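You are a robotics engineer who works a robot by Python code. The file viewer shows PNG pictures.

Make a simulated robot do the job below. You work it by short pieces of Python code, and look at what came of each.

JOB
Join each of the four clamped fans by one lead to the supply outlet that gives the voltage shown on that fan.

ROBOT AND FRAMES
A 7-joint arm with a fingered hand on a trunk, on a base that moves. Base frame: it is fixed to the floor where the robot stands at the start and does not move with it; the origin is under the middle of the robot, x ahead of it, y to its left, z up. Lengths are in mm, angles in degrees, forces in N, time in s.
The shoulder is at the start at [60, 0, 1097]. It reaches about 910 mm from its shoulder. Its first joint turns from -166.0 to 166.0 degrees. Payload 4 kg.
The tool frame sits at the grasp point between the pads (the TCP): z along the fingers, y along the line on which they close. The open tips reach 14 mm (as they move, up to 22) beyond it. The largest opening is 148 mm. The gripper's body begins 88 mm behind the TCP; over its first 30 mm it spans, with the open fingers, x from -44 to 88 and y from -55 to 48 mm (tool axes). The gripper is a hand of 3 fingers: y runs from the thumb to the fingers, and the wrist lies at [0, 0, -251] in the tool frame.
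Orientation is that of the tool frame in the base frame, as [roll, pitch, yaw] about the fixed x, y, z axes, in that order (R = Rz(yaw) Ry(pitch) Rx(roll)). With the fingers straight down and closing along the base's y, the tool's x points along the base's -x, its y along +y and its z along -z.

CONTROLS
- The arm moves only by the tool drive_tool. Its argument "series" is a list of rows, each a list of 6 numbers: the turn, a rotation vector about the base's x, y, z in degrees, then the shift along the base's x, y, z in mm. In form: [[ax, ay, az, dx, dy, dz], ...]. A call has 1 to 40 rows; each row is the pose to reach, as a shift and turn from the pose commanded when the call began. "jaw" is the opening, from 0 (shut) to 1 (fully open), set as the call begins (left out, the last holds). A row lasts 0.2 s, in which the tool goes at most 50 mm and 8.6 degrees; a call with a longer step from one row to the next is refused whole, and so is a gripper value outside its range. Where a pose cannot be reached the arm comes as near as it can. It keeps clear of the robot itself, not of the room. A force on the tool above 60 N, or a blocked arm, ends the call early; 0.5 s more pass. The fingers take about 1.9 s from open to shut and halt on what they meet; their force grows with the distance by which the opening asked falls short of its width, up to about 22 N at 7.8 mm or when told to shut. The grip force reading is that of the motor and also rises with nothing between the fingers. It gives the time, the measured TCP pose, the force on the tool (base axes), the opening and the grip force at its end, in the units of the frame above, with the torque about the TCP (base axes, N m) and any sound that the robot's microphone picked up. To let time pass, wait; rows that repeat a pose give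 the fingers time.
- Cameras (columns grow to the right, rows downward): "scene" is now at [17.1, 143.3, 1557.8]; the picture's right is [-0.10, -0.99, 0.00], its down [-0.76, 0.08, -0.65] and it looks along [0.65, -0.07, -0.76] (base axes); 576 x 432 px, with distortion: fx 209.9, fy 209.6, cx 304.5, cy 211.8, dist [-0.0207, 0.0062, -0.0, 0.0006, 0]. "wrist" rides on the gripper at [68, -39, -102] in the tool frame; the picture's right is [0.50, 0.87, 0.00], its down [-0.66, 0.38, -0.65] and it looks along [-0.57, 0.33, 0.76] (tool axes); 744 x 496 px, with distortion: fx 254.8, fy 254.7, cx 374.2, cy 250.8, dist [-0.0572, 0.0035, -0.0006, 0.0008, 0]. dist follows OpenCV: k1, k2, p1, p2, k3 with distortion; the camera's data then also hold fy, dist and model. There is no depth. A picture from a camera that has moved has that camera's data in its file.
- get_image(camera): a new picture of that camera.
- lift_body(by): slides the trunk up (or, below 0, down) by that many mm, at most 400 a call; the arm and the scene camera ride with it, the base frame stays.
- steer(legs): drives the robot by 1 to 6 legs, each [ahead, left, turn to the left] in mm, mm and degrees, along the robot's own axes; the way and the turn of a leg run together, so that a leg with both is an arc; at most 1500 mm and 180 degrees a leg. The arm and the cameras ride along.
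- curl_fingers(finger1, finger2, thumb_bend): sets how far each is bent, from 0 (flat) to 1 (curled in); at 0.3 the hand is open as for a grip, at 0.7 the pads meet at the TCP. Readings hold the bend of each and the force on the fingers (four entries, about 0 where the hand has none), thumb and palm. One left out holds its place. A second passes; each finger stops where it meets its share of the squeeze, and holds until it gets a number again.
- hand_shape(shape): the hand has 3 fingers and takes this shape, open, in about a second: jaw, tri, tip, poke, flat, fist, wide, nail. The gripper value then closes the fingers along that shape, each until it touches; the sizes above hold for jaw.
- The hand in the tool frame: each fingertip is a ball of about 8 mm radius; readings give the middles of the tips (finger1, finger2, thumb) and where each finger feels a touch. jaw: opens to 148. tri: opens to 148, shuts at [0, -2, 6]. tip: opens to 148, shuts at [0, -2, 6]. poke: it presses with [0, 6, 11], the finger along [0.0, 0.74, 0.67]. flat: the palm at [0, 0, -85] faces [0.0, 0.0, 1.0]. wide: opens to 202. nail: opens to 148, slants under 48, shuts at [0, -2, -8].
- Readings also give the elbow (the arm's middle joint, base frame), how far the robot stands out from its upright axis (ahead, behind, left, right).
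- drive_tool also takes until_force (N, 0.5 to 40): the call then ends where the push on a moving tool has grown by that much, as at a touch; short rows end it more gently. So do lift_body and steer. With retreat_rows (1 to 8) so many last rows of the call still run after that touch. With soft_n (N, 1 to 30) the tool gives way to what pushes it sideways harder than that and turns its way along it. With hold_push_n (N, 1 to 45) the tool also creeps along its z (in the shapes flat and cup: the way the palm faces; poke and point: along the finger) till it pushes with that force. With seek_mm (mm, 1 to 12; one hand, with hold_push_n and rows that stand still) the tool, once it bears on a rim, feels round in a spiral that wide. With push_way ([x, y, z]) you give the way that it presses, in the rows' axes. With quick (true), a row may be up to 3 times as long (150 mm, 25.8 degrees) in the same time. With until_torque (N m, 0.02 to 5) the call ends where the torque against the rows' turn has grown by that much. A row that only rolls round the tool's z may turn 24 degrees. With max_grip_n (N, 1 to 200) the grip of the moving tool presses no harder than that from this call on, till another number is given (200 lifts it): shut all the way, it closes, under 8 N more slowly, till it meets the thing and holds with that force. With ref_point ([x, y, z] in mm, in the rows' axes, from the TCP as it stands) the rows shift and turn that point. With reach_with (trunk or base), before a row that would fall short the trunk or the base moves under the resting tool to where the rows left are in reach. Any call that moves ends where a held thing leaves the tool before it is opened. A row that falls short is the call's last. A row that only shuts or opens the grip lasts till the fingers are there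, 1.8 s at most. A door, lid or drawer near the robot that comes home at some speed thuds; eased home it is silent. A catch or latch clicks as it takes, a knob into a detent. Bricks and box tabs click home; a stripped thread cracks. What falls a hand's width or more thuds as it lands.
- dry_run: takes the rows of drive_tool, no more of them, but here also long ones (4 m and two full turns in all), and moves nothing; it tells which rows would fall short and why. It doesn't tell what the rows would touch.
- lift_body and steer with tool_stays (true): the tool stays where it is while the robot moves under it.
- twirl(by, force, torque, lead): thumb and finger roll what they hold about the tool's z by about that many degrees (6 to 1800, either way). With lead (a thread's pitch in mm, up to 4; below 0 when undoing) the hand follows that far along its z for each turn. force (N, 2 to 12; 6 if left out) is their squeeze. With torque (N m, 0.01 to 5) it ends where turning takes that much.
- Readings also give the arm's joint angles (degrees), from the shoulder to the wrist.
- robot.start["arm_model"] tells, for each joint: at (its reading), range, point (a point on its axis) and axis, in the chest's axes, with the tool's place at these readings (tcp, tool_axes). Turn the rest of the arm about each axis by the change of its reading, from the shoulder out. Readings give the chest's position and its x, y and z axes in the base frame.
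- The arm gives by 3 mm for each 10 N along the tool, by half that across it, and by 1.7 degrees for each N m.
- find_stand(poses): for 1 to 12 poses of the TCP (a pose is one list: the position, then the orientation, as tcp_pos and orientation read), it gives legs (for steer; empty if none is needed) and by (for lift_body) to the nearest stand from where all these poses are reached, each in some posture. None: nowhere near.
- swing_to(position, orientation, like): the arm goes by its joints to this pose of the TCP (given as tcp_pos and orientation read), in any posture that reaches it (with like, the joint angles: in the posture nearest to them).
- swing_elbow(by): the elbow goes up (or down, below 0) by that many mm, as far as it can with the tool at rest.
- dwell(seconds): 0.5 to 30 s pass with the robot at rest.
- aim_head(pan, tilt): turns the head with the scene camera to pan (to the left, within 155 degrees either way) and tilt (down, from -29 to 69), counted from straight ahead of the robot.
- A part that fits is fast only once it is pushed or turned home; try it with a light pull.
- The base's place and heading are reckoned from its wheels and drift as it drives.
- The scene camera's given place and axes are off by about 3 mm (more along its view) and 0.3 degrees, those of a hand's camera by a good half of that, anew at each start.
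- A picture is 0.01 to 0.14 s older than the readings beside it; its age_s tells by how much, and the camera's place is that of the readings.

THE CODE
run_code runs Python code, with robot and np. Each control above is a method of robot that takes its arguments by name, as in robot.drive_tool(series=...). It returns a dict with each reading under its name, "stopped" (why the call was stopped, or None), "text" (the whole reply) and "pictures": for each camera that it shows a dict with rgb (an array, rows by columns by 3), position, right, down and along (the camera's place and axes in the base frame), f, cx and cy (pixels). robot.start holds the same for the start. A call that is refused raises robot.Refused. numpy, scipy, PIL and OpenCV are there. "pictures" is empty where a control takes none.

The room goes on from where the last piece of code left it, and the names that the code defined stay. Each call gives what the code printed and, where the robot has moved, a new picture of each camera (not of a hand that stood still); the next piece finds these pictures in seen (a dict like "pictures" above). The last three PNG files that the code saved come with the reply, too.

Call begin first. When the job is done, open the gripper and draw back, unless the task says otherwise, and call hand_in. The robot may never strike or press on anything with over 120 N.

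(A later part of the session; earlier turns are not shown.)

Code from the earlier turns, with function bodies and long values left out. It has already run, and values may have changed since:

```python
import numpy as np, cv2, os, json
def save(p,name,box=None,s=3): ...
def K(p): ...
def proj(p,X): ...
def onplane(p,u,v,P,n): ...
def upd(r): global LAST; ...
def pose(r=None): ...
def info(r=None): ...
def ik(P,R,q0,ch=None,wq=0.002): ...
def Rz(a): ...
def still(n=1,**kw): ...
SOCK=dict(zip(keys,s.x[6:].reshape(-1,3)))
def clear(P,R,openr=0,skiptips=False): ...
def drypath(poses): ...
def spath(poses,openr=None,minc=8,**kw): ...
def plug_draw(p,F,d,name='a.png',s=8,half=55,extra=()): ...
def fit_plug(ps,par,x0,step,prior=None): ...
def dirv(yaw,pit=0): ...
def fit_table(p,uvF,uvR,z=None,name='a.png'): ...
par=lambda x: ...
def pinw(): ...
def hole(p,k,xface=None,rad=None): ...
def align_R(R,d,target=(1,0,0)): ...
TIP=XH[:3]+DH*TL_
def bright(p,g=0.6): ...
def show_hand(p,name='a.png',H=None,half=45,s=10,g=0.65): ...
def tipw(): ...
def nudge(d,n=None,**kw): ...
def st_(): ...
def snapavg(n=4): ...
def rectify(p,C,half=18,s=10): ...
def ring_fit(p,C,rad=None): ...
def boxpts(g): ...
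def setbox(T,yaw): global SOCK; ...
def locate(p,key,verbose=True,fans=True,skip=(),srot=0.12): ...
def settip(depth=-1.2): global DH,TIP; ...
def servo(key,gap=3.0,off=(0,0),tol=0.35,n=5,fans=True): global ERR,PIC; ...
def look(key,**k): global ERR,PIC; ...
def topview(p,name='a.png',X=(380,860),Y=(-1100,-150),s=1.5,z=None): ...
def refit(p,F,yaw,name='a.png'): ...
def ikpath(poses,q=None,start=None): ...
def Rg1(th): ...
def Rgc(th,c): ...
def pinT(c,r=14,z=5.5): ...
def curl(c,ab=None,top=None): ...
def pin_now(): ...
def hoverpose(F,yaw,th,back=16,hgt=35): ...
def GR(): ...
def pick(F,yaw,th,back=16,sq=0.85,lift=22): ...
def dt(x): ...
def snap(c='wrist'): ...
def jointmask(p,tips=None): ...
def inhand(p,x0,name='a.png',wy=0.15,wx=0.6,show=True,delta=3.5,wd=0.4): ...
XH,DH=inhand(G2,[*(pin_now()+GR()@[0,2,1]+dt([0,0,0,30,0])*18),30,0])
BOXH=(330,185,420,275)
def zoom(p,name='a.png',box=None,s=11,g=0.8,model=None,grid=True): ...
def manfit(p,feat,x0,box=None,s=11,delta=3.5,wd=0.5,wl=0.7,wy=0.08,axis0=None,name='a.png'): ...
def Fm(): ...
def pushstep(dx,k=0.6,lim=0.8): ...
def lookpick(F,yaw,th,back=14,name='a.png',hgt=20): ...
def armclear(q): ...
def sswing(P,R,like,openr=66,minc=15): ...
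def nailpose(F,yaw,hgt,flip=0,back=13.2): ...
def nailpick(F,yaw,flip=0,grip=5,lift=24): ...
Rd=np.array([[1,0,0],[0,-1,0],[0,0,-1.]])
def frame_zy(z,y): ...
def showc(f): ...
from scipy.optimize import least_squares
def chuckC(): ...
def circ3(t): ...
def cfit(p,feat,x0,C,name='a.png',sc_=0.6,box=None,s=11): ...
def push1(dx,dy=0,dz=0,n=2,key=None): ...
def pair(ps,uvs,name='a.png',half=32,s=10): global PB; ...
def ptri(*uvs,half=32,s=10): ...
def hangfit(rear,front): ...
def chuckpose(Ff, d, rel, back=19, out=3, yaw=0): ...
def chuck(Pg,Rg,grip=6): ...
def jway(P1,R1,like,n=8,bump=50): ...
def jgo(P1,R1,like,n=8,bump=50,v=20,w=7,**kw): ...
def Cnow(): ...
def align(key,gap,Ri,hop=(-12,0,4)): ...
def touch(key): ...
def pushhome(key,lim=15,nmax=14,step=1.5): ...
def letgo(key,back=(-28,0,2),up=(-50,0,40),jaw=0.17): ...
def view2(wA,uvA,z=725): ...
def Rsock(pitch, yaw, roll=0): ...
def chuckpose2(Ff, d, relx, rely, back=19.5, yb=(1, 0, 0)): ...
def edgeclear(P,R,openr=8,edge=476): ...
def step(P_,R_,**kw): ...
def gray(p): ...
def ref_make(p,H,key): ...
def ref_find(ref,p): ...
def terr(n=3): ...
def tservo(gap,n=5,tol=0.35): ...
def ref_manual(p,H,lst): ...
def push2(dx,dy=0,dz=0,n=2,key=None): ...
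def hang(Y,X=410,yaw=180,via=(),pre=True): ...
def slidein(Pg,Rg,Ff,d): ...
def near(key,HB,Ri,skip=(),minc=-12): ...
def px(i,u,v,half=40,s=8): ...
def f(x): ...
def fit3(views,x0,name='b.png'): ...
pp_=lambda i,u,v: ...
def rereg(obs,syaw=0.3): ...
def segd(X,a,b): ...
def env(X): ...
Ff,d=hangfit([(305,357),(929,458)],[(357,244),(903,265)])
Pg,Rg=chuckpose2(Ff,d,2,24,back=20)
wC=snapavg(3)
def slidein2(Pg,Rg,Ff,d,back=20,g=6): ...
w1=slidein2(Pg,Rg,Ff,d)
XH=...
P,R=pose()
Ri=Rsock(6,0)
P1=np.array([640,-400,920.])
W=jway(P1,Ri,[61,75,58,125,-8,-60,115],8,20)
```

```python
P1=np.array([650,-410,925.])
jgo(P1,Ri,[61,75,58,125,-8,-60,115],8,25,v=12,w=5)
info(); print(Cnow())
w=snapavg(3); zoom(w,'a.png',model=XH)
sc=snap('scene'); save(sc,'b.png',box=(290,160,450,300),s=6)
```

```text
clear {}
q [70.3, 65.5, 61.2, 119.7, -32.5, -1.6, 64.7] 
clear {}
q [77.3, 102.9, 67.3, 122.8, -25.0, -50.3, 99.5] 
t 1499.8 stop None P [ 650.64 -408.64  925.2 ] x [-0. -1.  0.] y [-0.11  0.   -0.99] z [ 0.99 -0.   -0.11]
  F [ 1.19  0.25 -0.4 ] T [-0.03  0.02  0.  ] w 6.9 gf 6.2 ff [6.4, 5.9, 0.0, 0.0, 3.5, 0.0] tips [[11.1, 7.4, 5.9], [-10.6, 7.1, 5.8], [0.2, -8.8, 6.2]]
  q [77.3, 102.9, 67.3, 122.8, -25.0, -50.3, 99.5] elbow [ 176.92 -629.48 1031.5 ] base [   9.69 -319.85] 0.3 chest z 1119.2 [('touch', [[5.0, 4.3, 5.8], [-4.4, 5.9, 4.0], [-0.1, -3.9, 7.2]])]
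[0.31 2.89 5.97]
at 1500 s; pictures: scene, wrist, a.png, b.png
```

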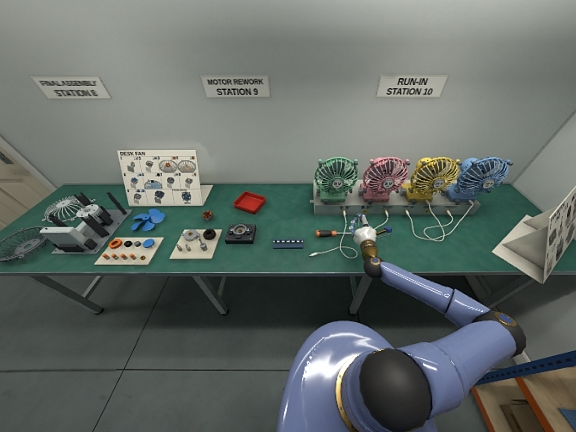

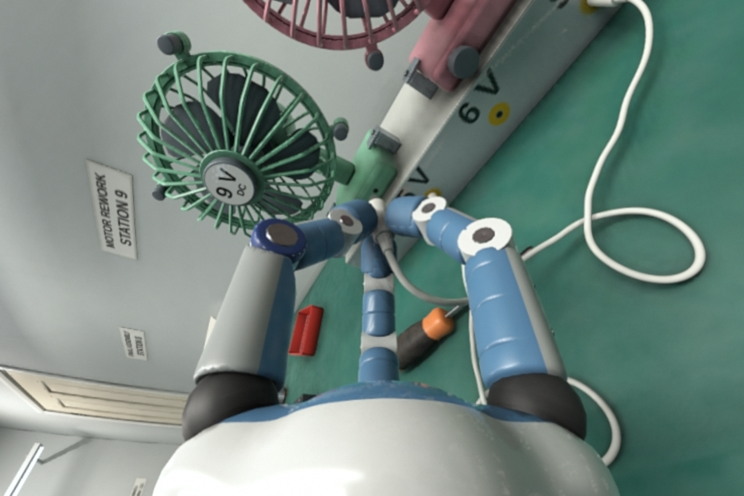

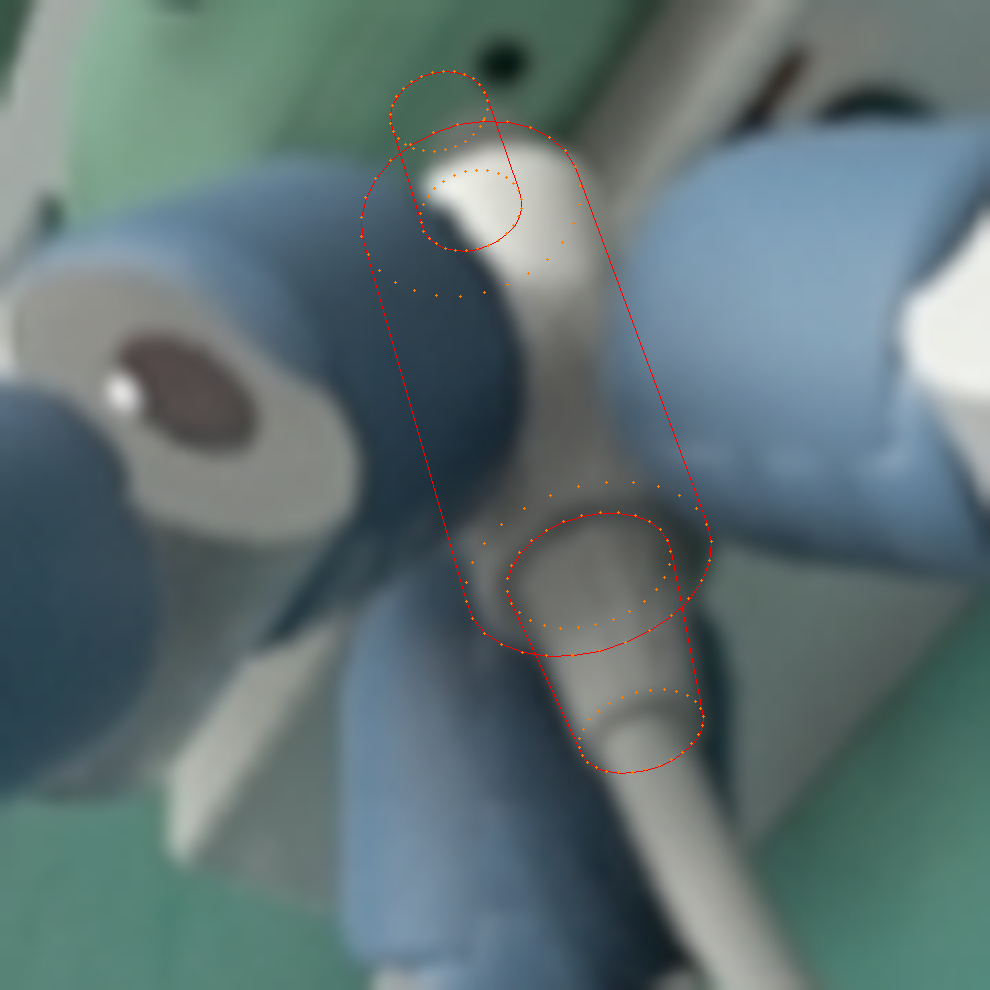

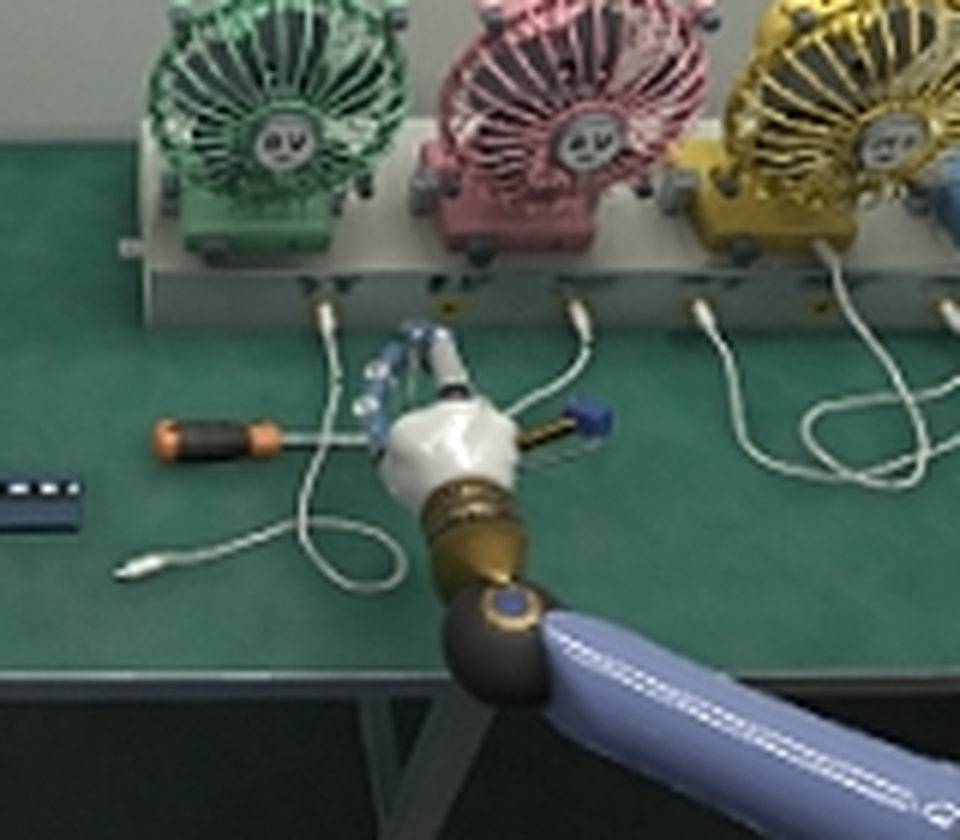

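```python
Ri=Rsock(7,0)
Pi=SOCK['G']-np.array([30,0,0])-Ri@TIP; print(Pi)
spath([(np.array([715,-365,895.]),Ri),(Pi,Ri)],v=7,w=3,minc=4,quiet=True)
still(5,jaw=0,max_grip_n=14); upd(robot.dwell(seconds=1.0)); info(); print(Cnow())
w=snapavg(4); HB=locate(w,'G',skip=('5','9')); zoom(w,'b.png'); save(w,'a.png',s=2)
sc=snap('scene'); save(sc,'c.png',box=(290,160,450,300),s=6)
```

```text
[ 767.39 -346.42  868.99]
clear {'driver': 36.7, 'guard': 45.7, 'box': 33.5, 'foot': 48.7}
t 1506.8 stop None P [ 767.17 -347.77  869.  ] x [ 0.   -1.   -0.01] y [-0.12  0.   -0.99] z [ 0.99  0.   -0.12]
  F [-0.11  1.02  0.3 ] T [-0.04 -0.02 -0.03] w 7.6 gf 14.1 ff [13.6, 13.9, 0.1, 0.1, 9.4, 0.1] tips [[9.6, 6.3, 5.2], [-10.0, 6.5, 4.3], [0.5, -8.8, 4.7]]
  q [51.3, 103.6, 66.7, 95.3, -25.4, -50.2, 112.1] elbow [ 299.37 -553.43 1026.3 ] base [   9.69 -319.85] 0.3 chest z 1119.2 [('touch', [[4.5, 5.1, 5.4], [-5.2, 5.6, 4.4], [-0.8, -2.8, 6.7]])]
[-0.25  1.94  4.73]
 seen ['G'] H [ 831.49 -348.27  870.51] sd [1.78 0.75 0.6 ] res [-0.03  0.01]
at 1507 s; pictures: scene, wrist, b.png, a.png, c.png
```

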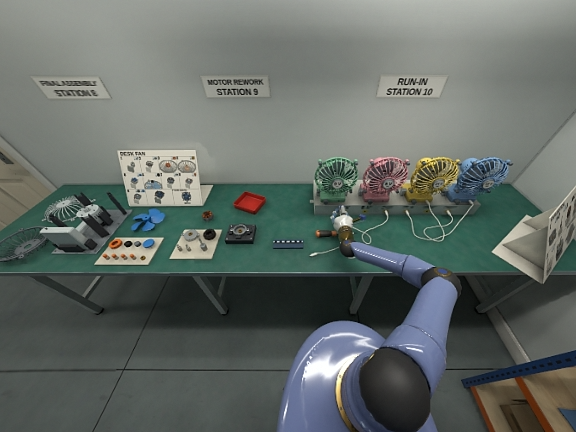

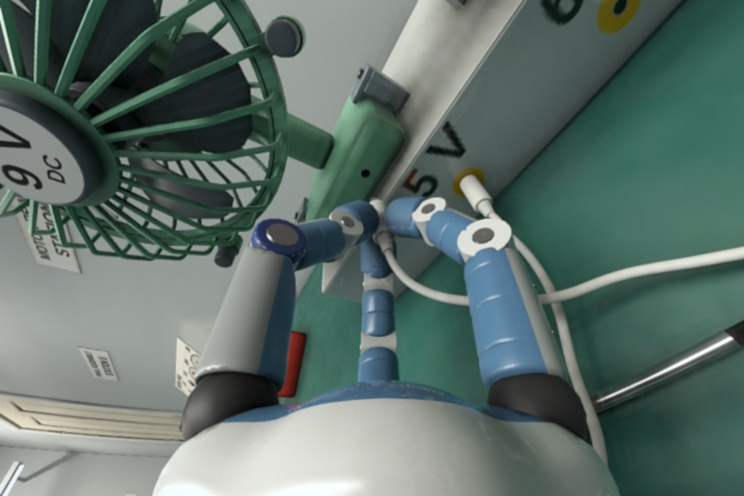

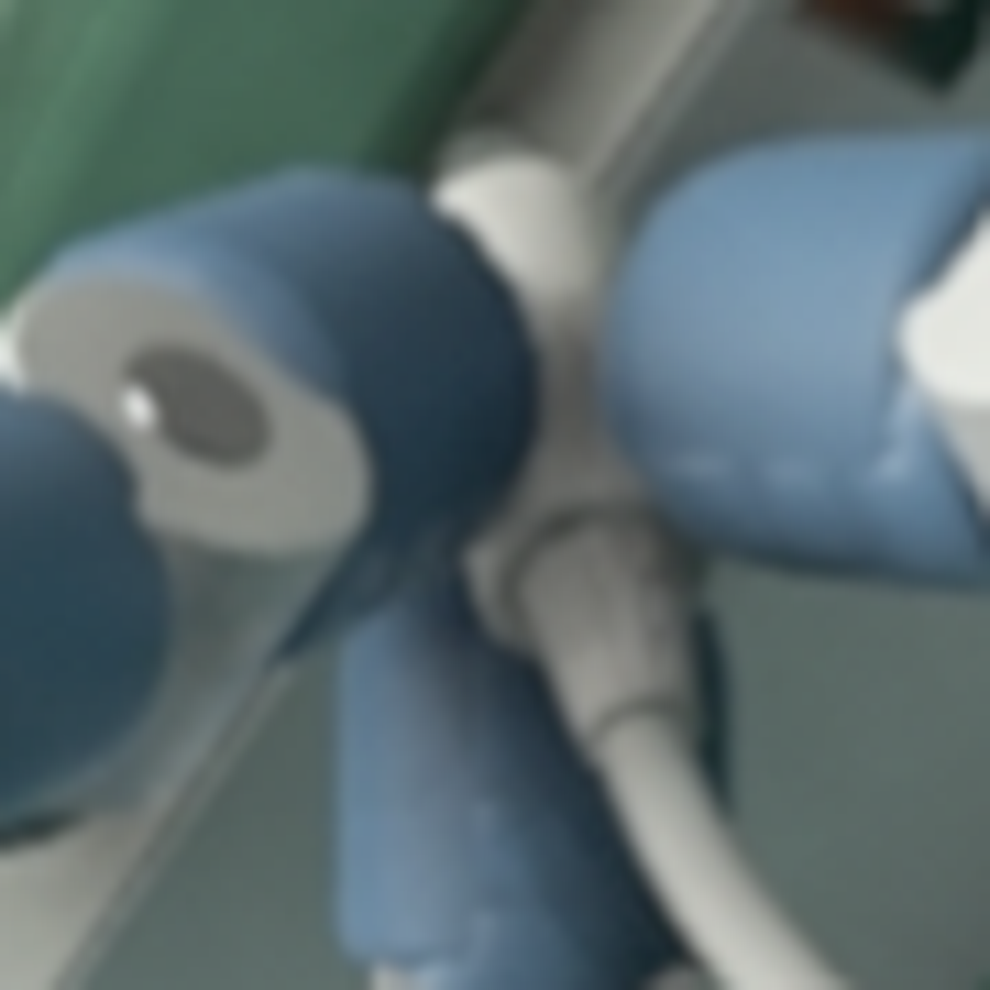

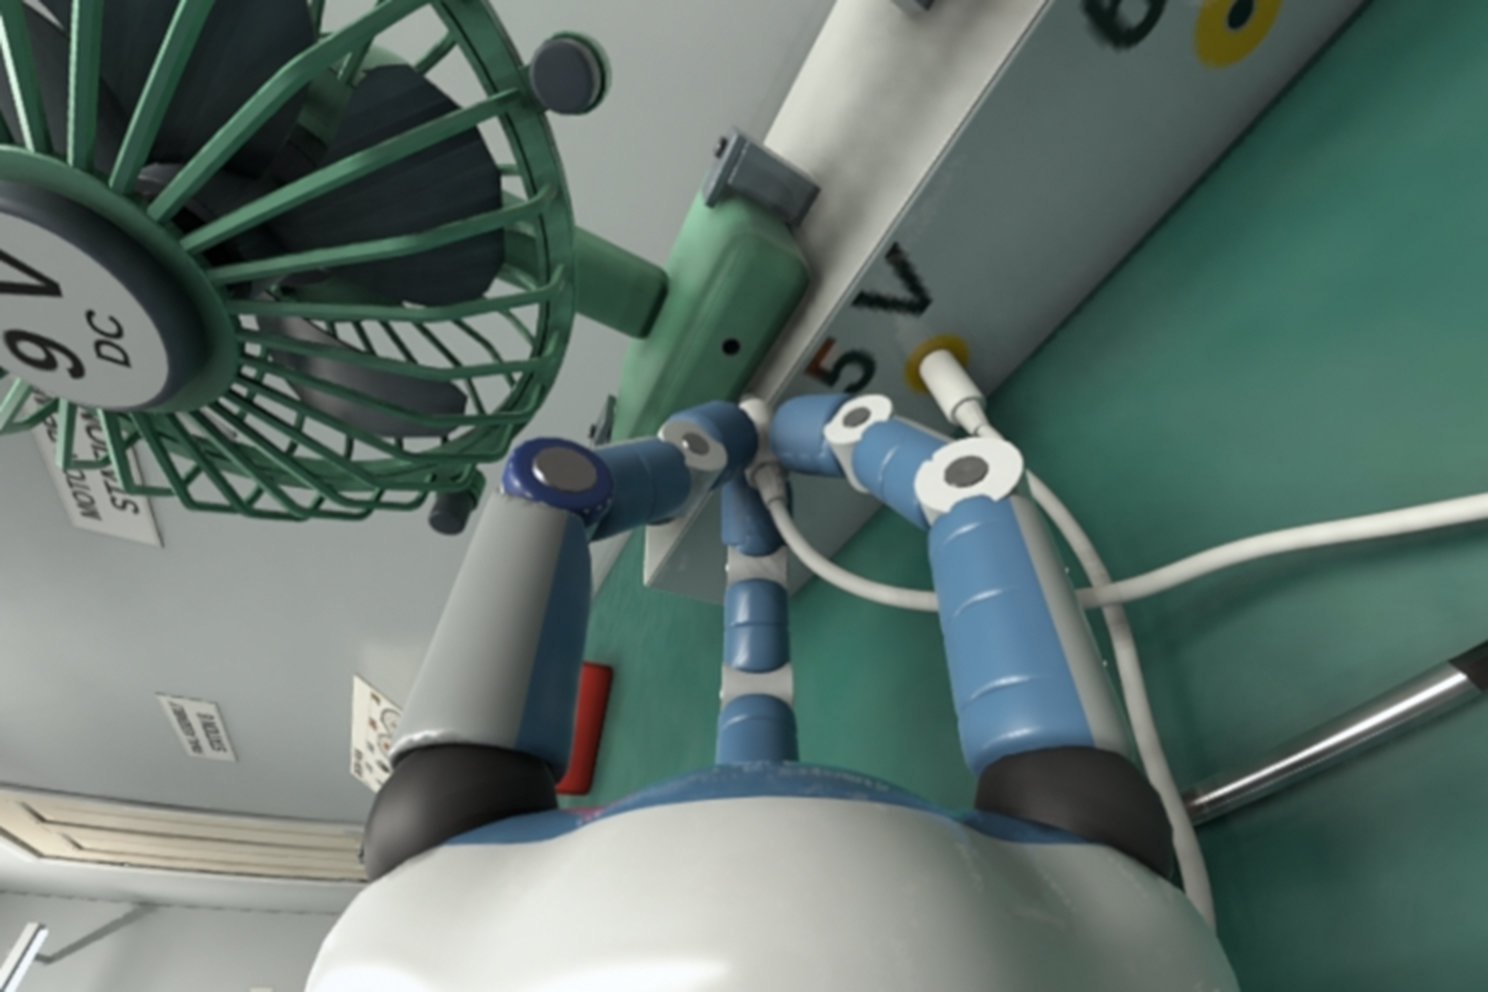

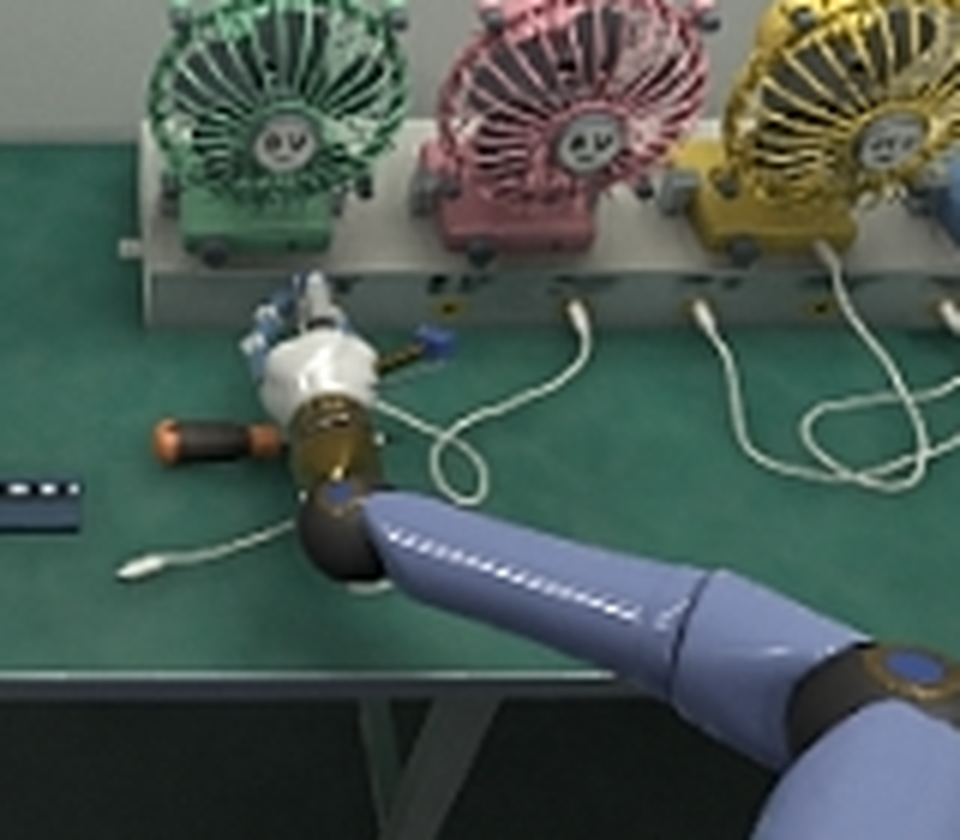

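```python
XH=cfit(w,{'front':[(440,190),(480,163),(520,155),(560,163),(595,195)],'rear':[(466,570),(490,625),(530,652),(708,560)],'relc':[(638,738)],'nose':[(445,152),(470,133),(505,130),(525,145)]},XH,Cnow(),name='c.png'); settip(0); print(TIP,DH)
Ri=Rsock(XH[3],-XH[4]*0.7); print((Ri@DH).round(3))
w,H=near('G',HB,Ri,skip=('5','9','6'))
save(w,'a.png',s=2)
```

```text
fit [-0.07 -0.9  25.81 10.17  0.38] sd [0.32 0.22 0.65 0.44 0.48] rms 1.11 axis res [0.04 0.94] world d [ 1.   -0.01  0.05]
[-0.01 -2.4  34.17] [ 0.01 -0.18  0.98]
[ 1. -0. -0.]
clear {'box': 10.9, 'guard': 21.7, 'foot': 22.8, 'driver': 42.3}
[-0.29  1.97  5.03] None
 seen ['G'] H [ 831.75 -348.1   871.32] sd [1.67 0.83 0.8 ] res [0.02 0.02]
[-3.31  4.15  0.2 ]
at 1508 s; pictures: scene, wrist, c.png, b.png, a.png
```

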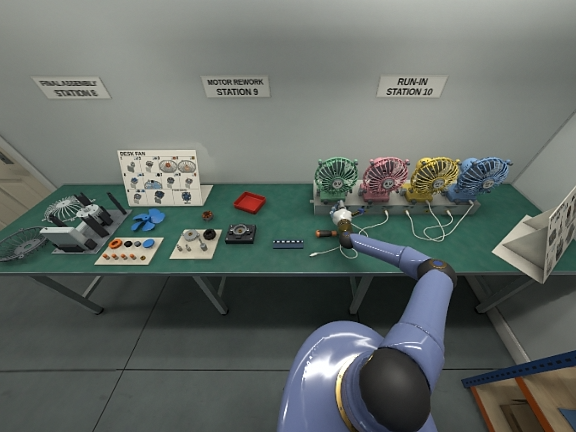

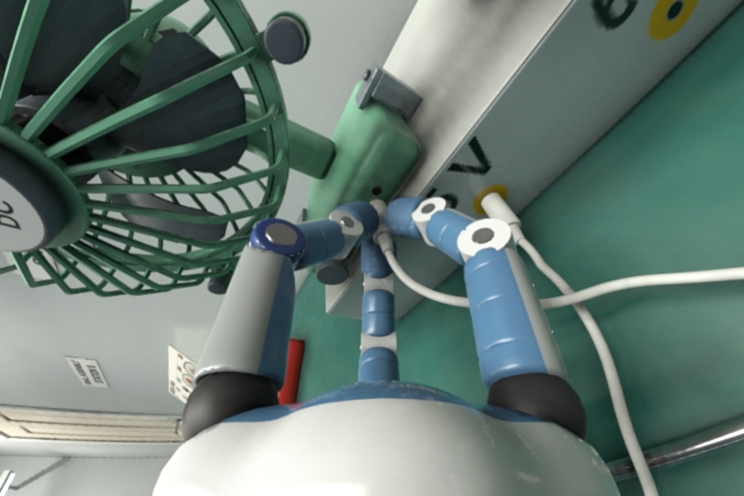

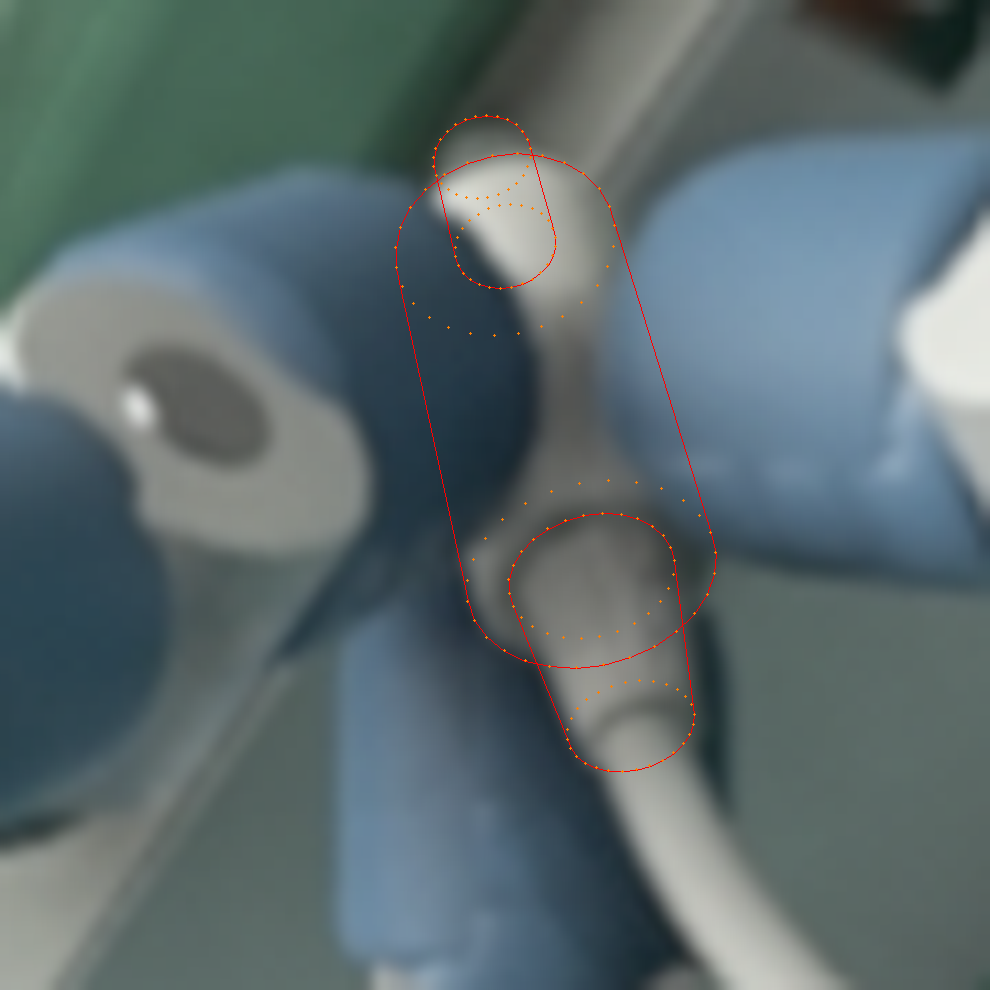

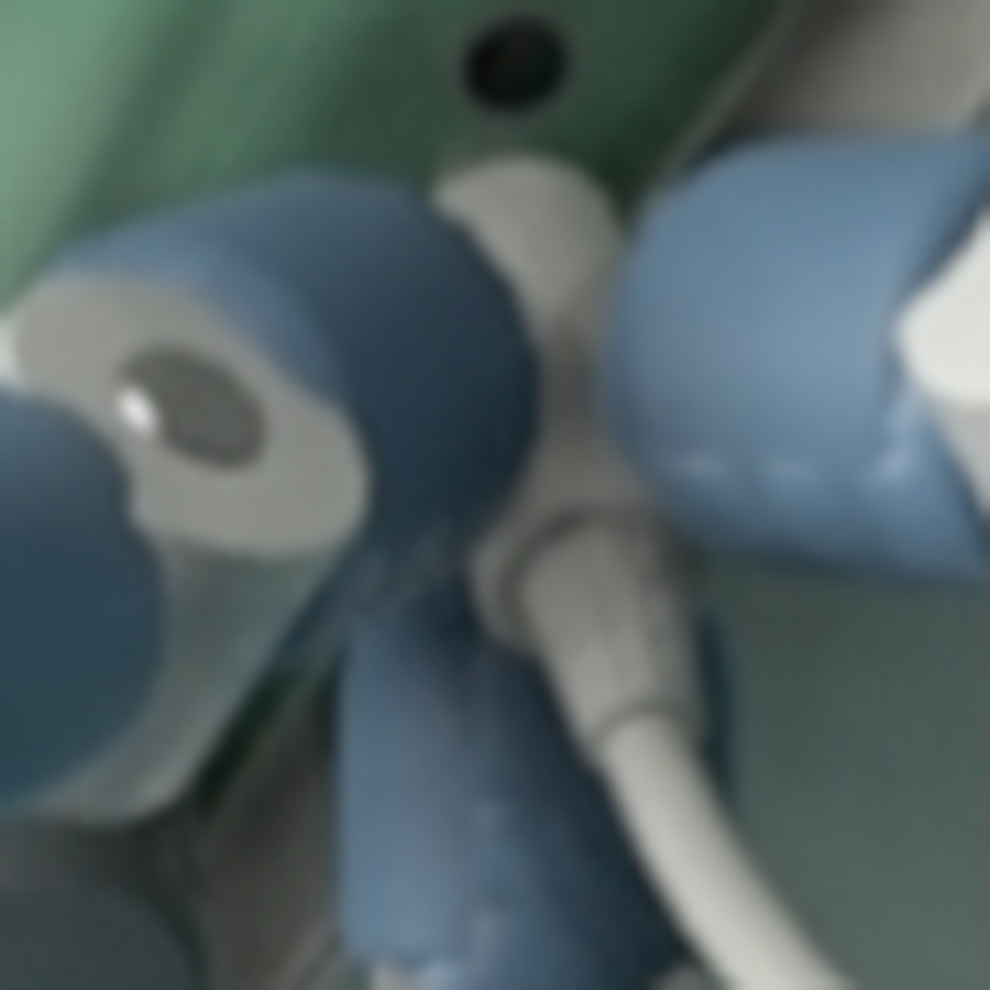

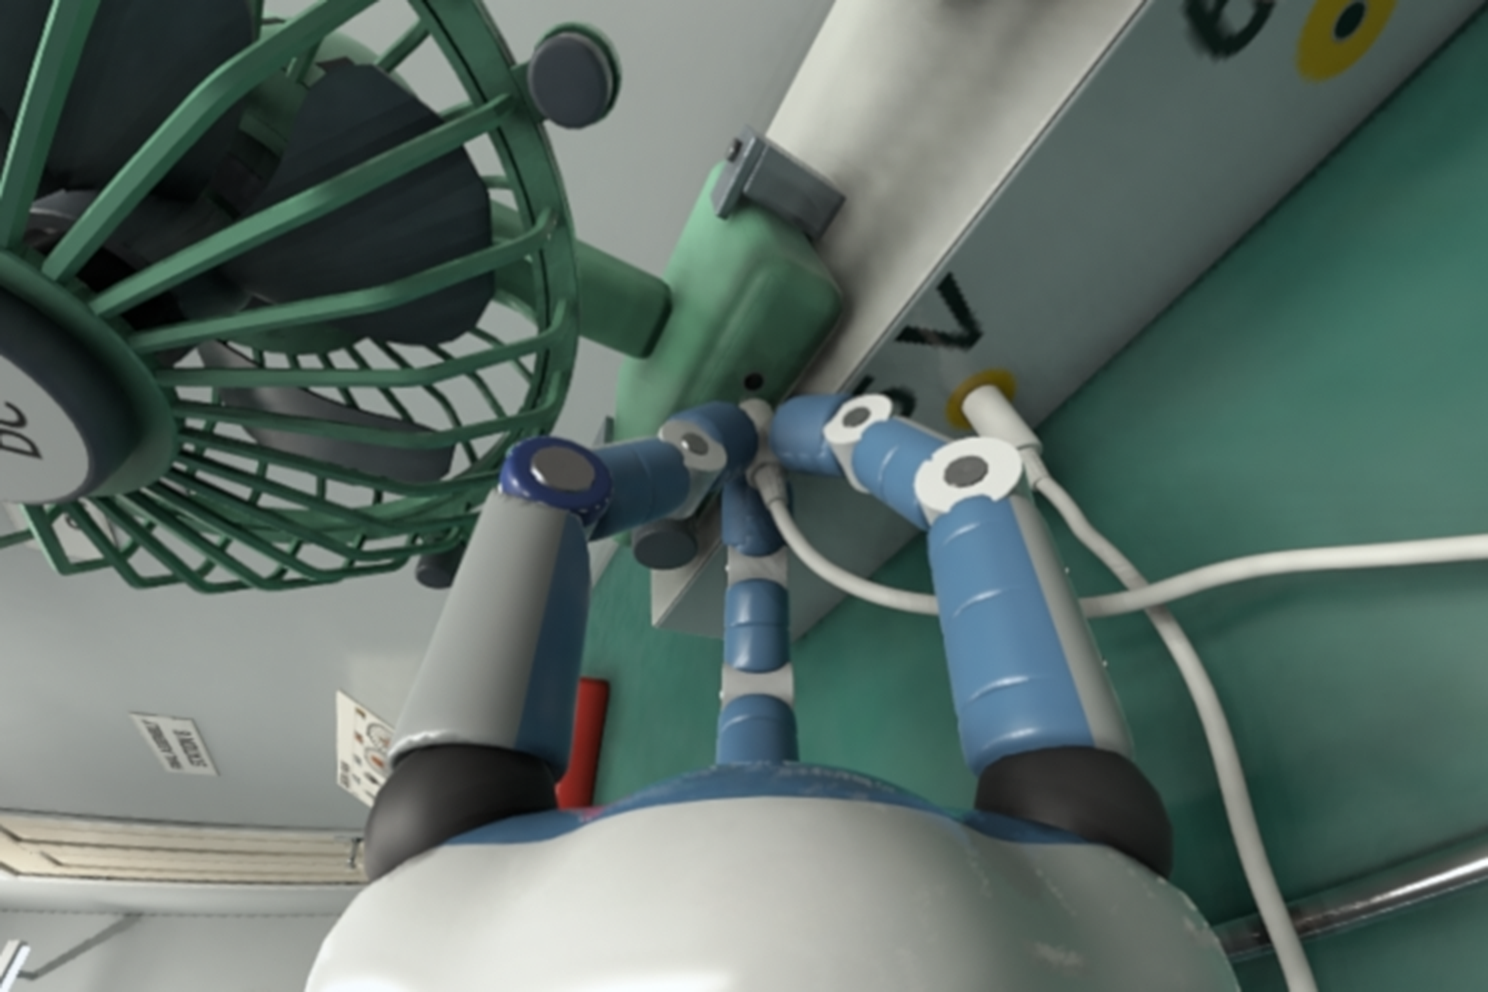

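```python
uvH=np.array([BOXH[0]+515/11-0.5,BOXH[1]+65/11-0.5])
def solveH(p,key,obs):
    f=lambda t: np.r_[np.concatenate([(np.ravel(proj(p,SOCK[k]+t))-np.array(uv))/sg for k,uv,sg in obs]),t/1.5]
    r=least_squares(f,np.zeros(3)); print('t',r.x.round(2),r.fun.round(1)); 
    X=SOCK[key]+r.x; return onplane(p,*obs[0][1],X,np.array([1.,0,0]))
H=solveH(w,'G',[('G',uvH,0.15),('6',(674.2,10.2),1.0)]); print(H, w['tcp']+w['R']@TIP-H)
REF=ref_manual(w,H,[(421,101,30),(367,75,45),(408,117,30),(487,170,-15),(474,141,-15),(452,167,-15),(500,189,-15),(326,311,-15),(331,282,-12),(334,146,45),(300,55,-8),(360,108,30)])
tservo(2.5)
zoom(PIC,'b.png')
```

```text
t [ 1.4   0.15 -0.01] [ 0.1  0.2 -0.3 -1.   0.9  0.1 -0. ]
[ 832.88 -347.82  870.9 ] [-4.43  3.87  0.63]
  tip-hole [-4.43  3.87  0.62] (12, 12)
  tip-hole [-2.64  0.1   0.03] (7, 12)
at 1509 s; pictures: scene, wrist, b.png
```

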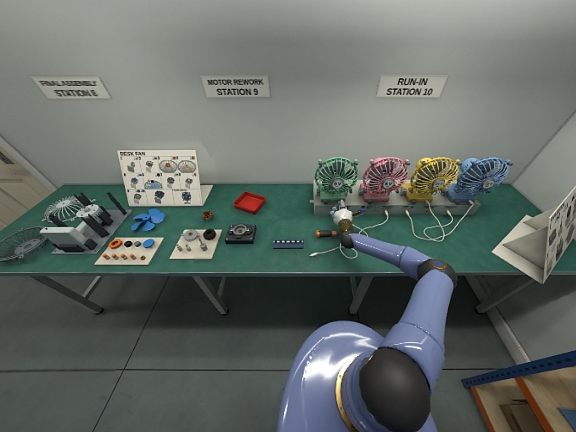

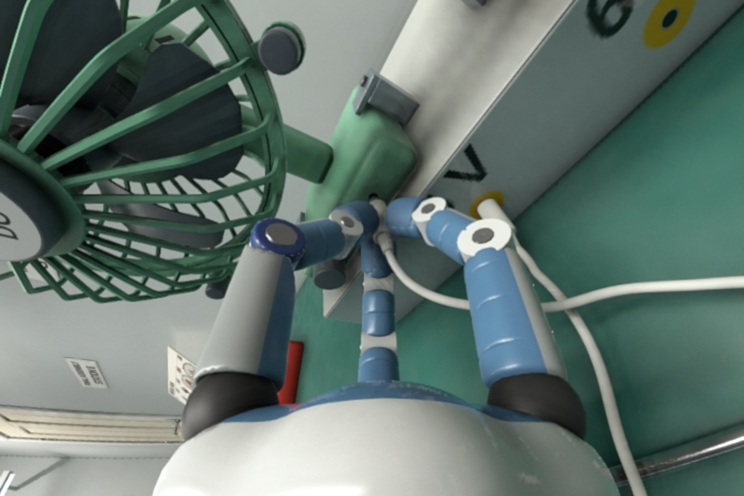

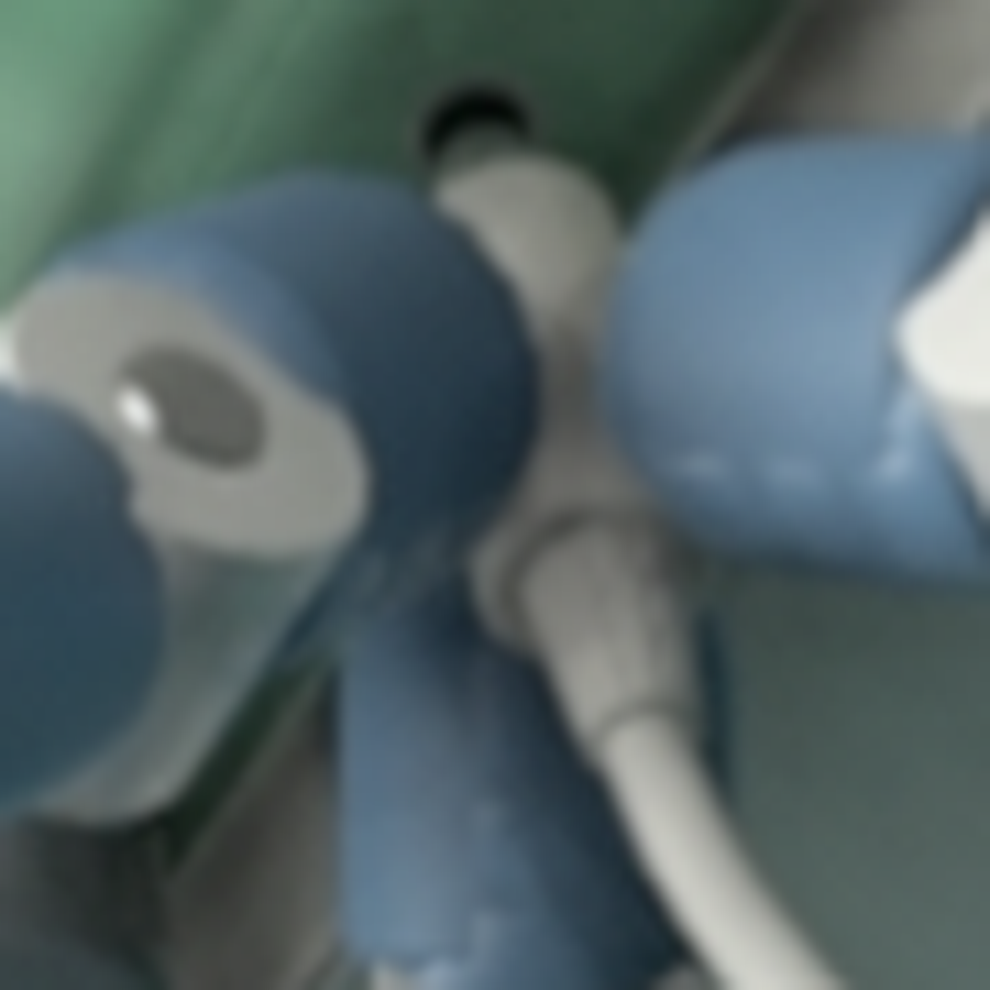

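```python
r=nudge([6,0,0],n=12,until_force=2.5); st_(); terr(); zoom(PIC,'c.png')
```

```text
t 1512.0 tip [ 832.93 -348.31  870.34] F [ 0.3  -0.56  0.3 ] T [-0.04 -0.03  0.03] ff [14.8, 14.9, 0.0, 0.1, 9.0, 0.0] pin [-0.15  6.6   5.2 ] 19.5 stopped in row 12: the force o []
  tip-hole [ 1.13 -0.78  0.47] (7, 12)
at 1512 s; pictures: scene, wrist, c.png
```

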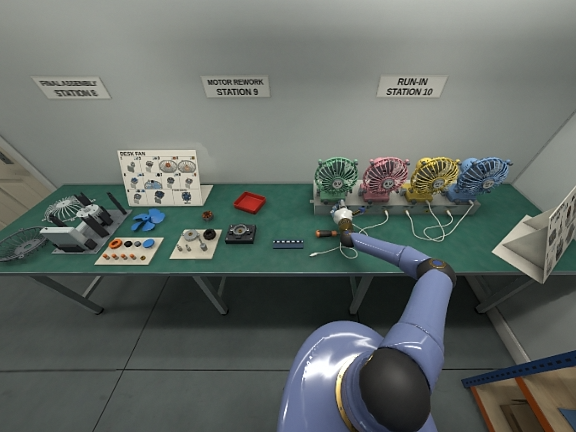

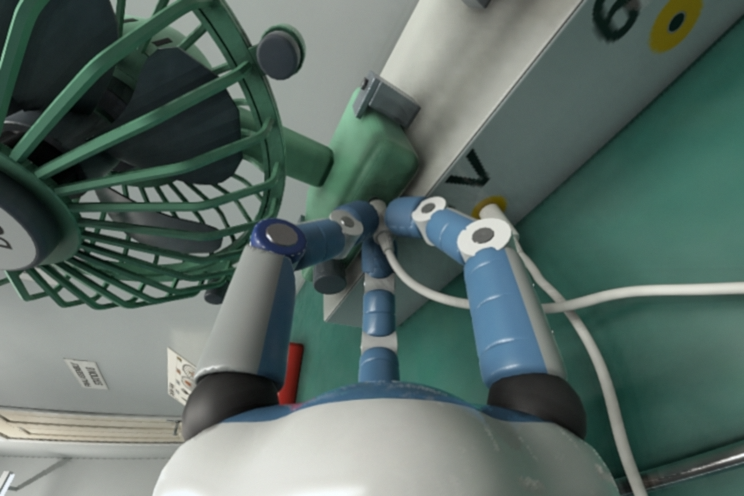

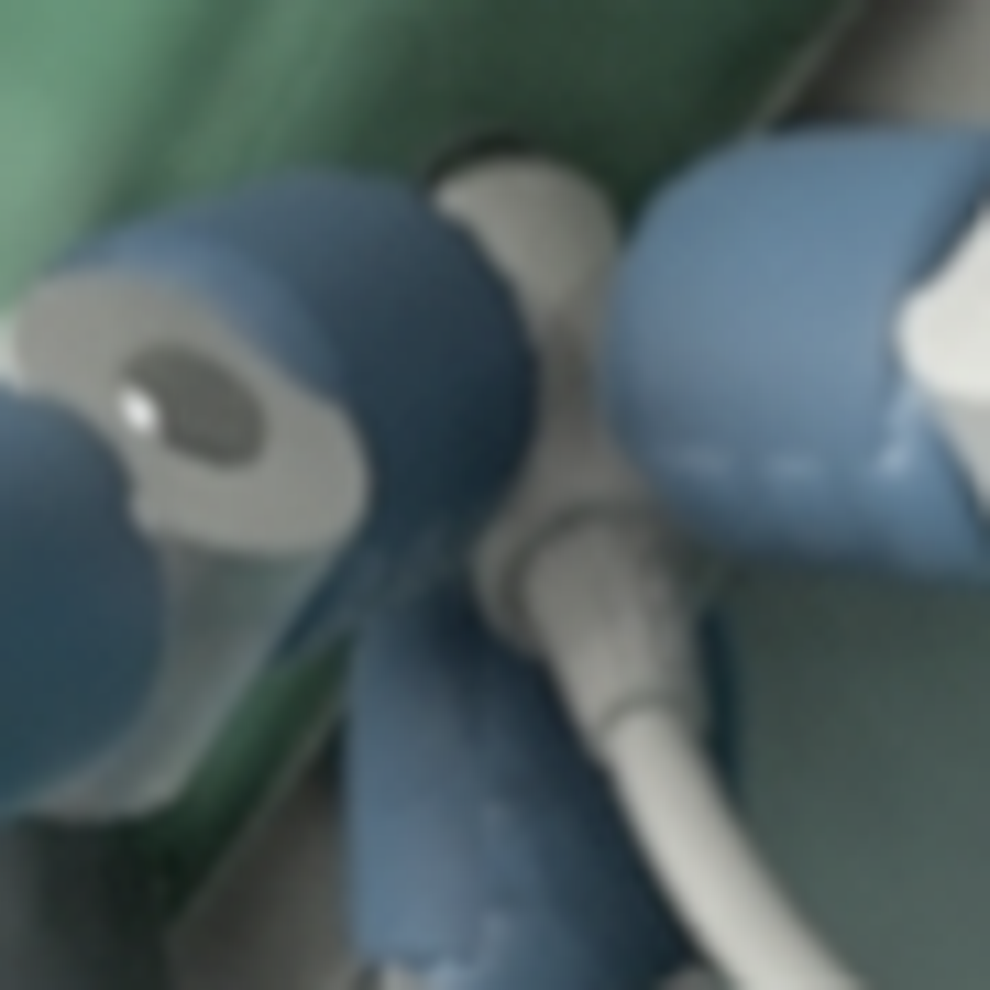

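```python
print(pushhome('ref'))
```

```text
F [-0.3 -0.2 -0.9] depth [ 1.2 -0.7  1. ] ff [14.9, 15.0] 8.4  
F [-4.  -0.5  0.1] depth [ 1.7 -0.7  1. ] ff [15.0, 15.0] 9.3  
F [-5.7 -0.2 -0.1] depth [ 3.  -0.3  0.9] ff [15.5, 15.1] 9.6  
F [-7.7 -0.5  0.2] depth [ 3.7 -0.5  0.9] ff [15.5, 15.4] 10.0  
F [-9.7 -0.2  0.5] depth [ 4.6 -0.5  0.9] ff [16.1, 15.6] 10.2  
F [-7.7 -0.4  0.4] depth [ 6.9 -0.3  1. ] ff [16.4, 15.7] 10.3  
F [-8.  -0.1  0.8] depth [ 7.5 -0.1  0.8] ff [16.1, 15.8] 10.3  snap
F [-8.2 -0.4  1.6] depth [ 8.8 -0.5  0.6] ff [16.3, 15.6] 11.1  
F [-13.3  -0.8   0.8] depth [ 9.5 -0.5  1.1] ff [17.2, 16.3] 11.2  
True
at 1522 s; pictures: scene, wrist, c.png
```

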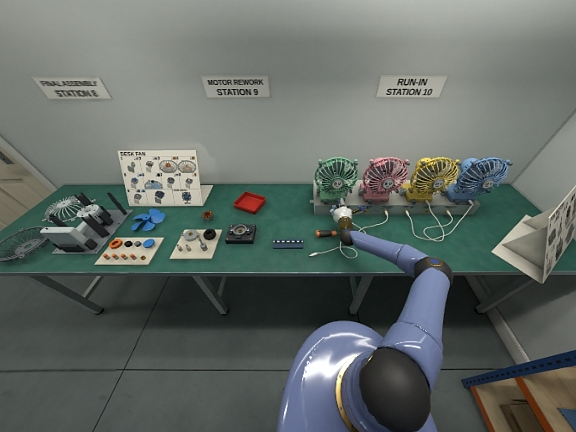

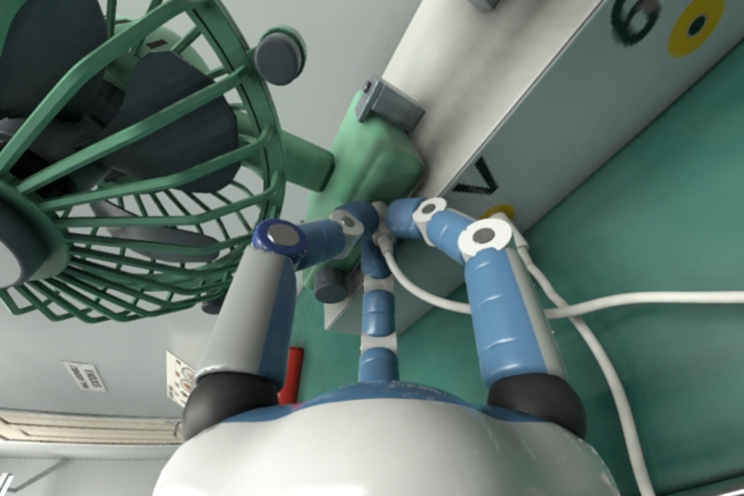

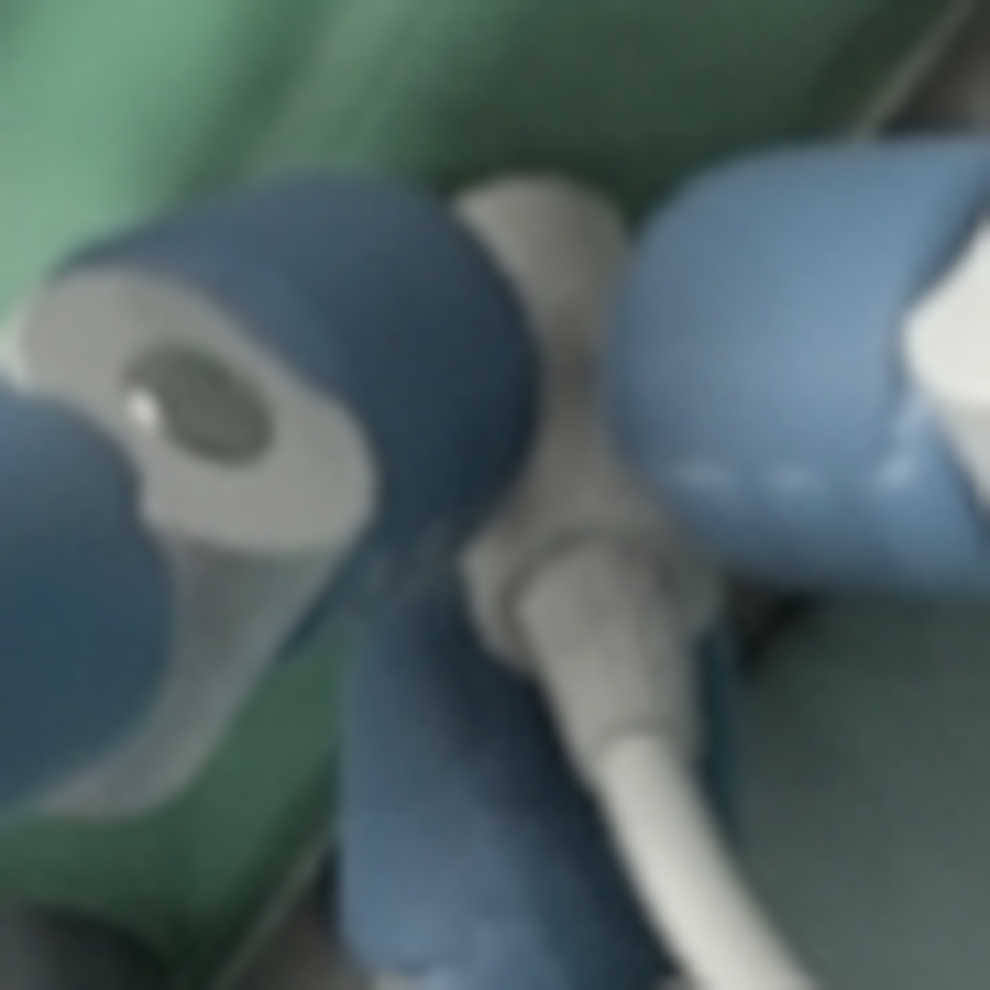

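```python
letgo('ref',back=(-28,0,3),up=(-55,2,28),jaw=0.14)
w=snapavg(1); save(w,'a.png',s=2)
```

```text
F [-4.3 -0.6  0.9] depth  ff [15.9, 14.7] 9.6  
F [-0.8 -0.4  0.9] depth  ff [15.3, 14.2] 9.2  
F [-0.9 -0.3  1. ] depth  ff [15.3, 14.4] 9.4  
F [2.5 1.3 1.1] depth  ff [13.6, 14.2] 8.6  
F [2.6 0.9 0.9] depth [ 8.2 -0.8  0.7] ff [13.7, 14.2] 8.6  
F [0.9 0.4 1.1] depth  ff [14.2, 14.5] 9.1  
t 1534.0 stop None P [ 750.57 -346.67  903.  ] x [ 0.01 -1.    0.  ] y [-0.17 -0.   -0.98] z [ 0.98  0.01 -0.17]
  F [ 0.07 -0.35 -0.5 ] T [-0.02 -0.    0.  ] w 20.8 gf 0.1 ff [0.0, 0.0, 0.0, 0.0, 0.0, 0.1] tips [[15.9, 9.6, 6.3], [-16.2, 10.7, 5.0], [-0.7, -17.7, 6.7]]
  q [53.9, 97.2, 67.7, 103.6, -15.7, -51.9, 107.3] elbow [ 293.76 -570.93 1062.2 ] base [   9.69 -319.85] 0.3 chest z 1118.1 []
at 1534 s; pictures: scene, wrist, a.png
```

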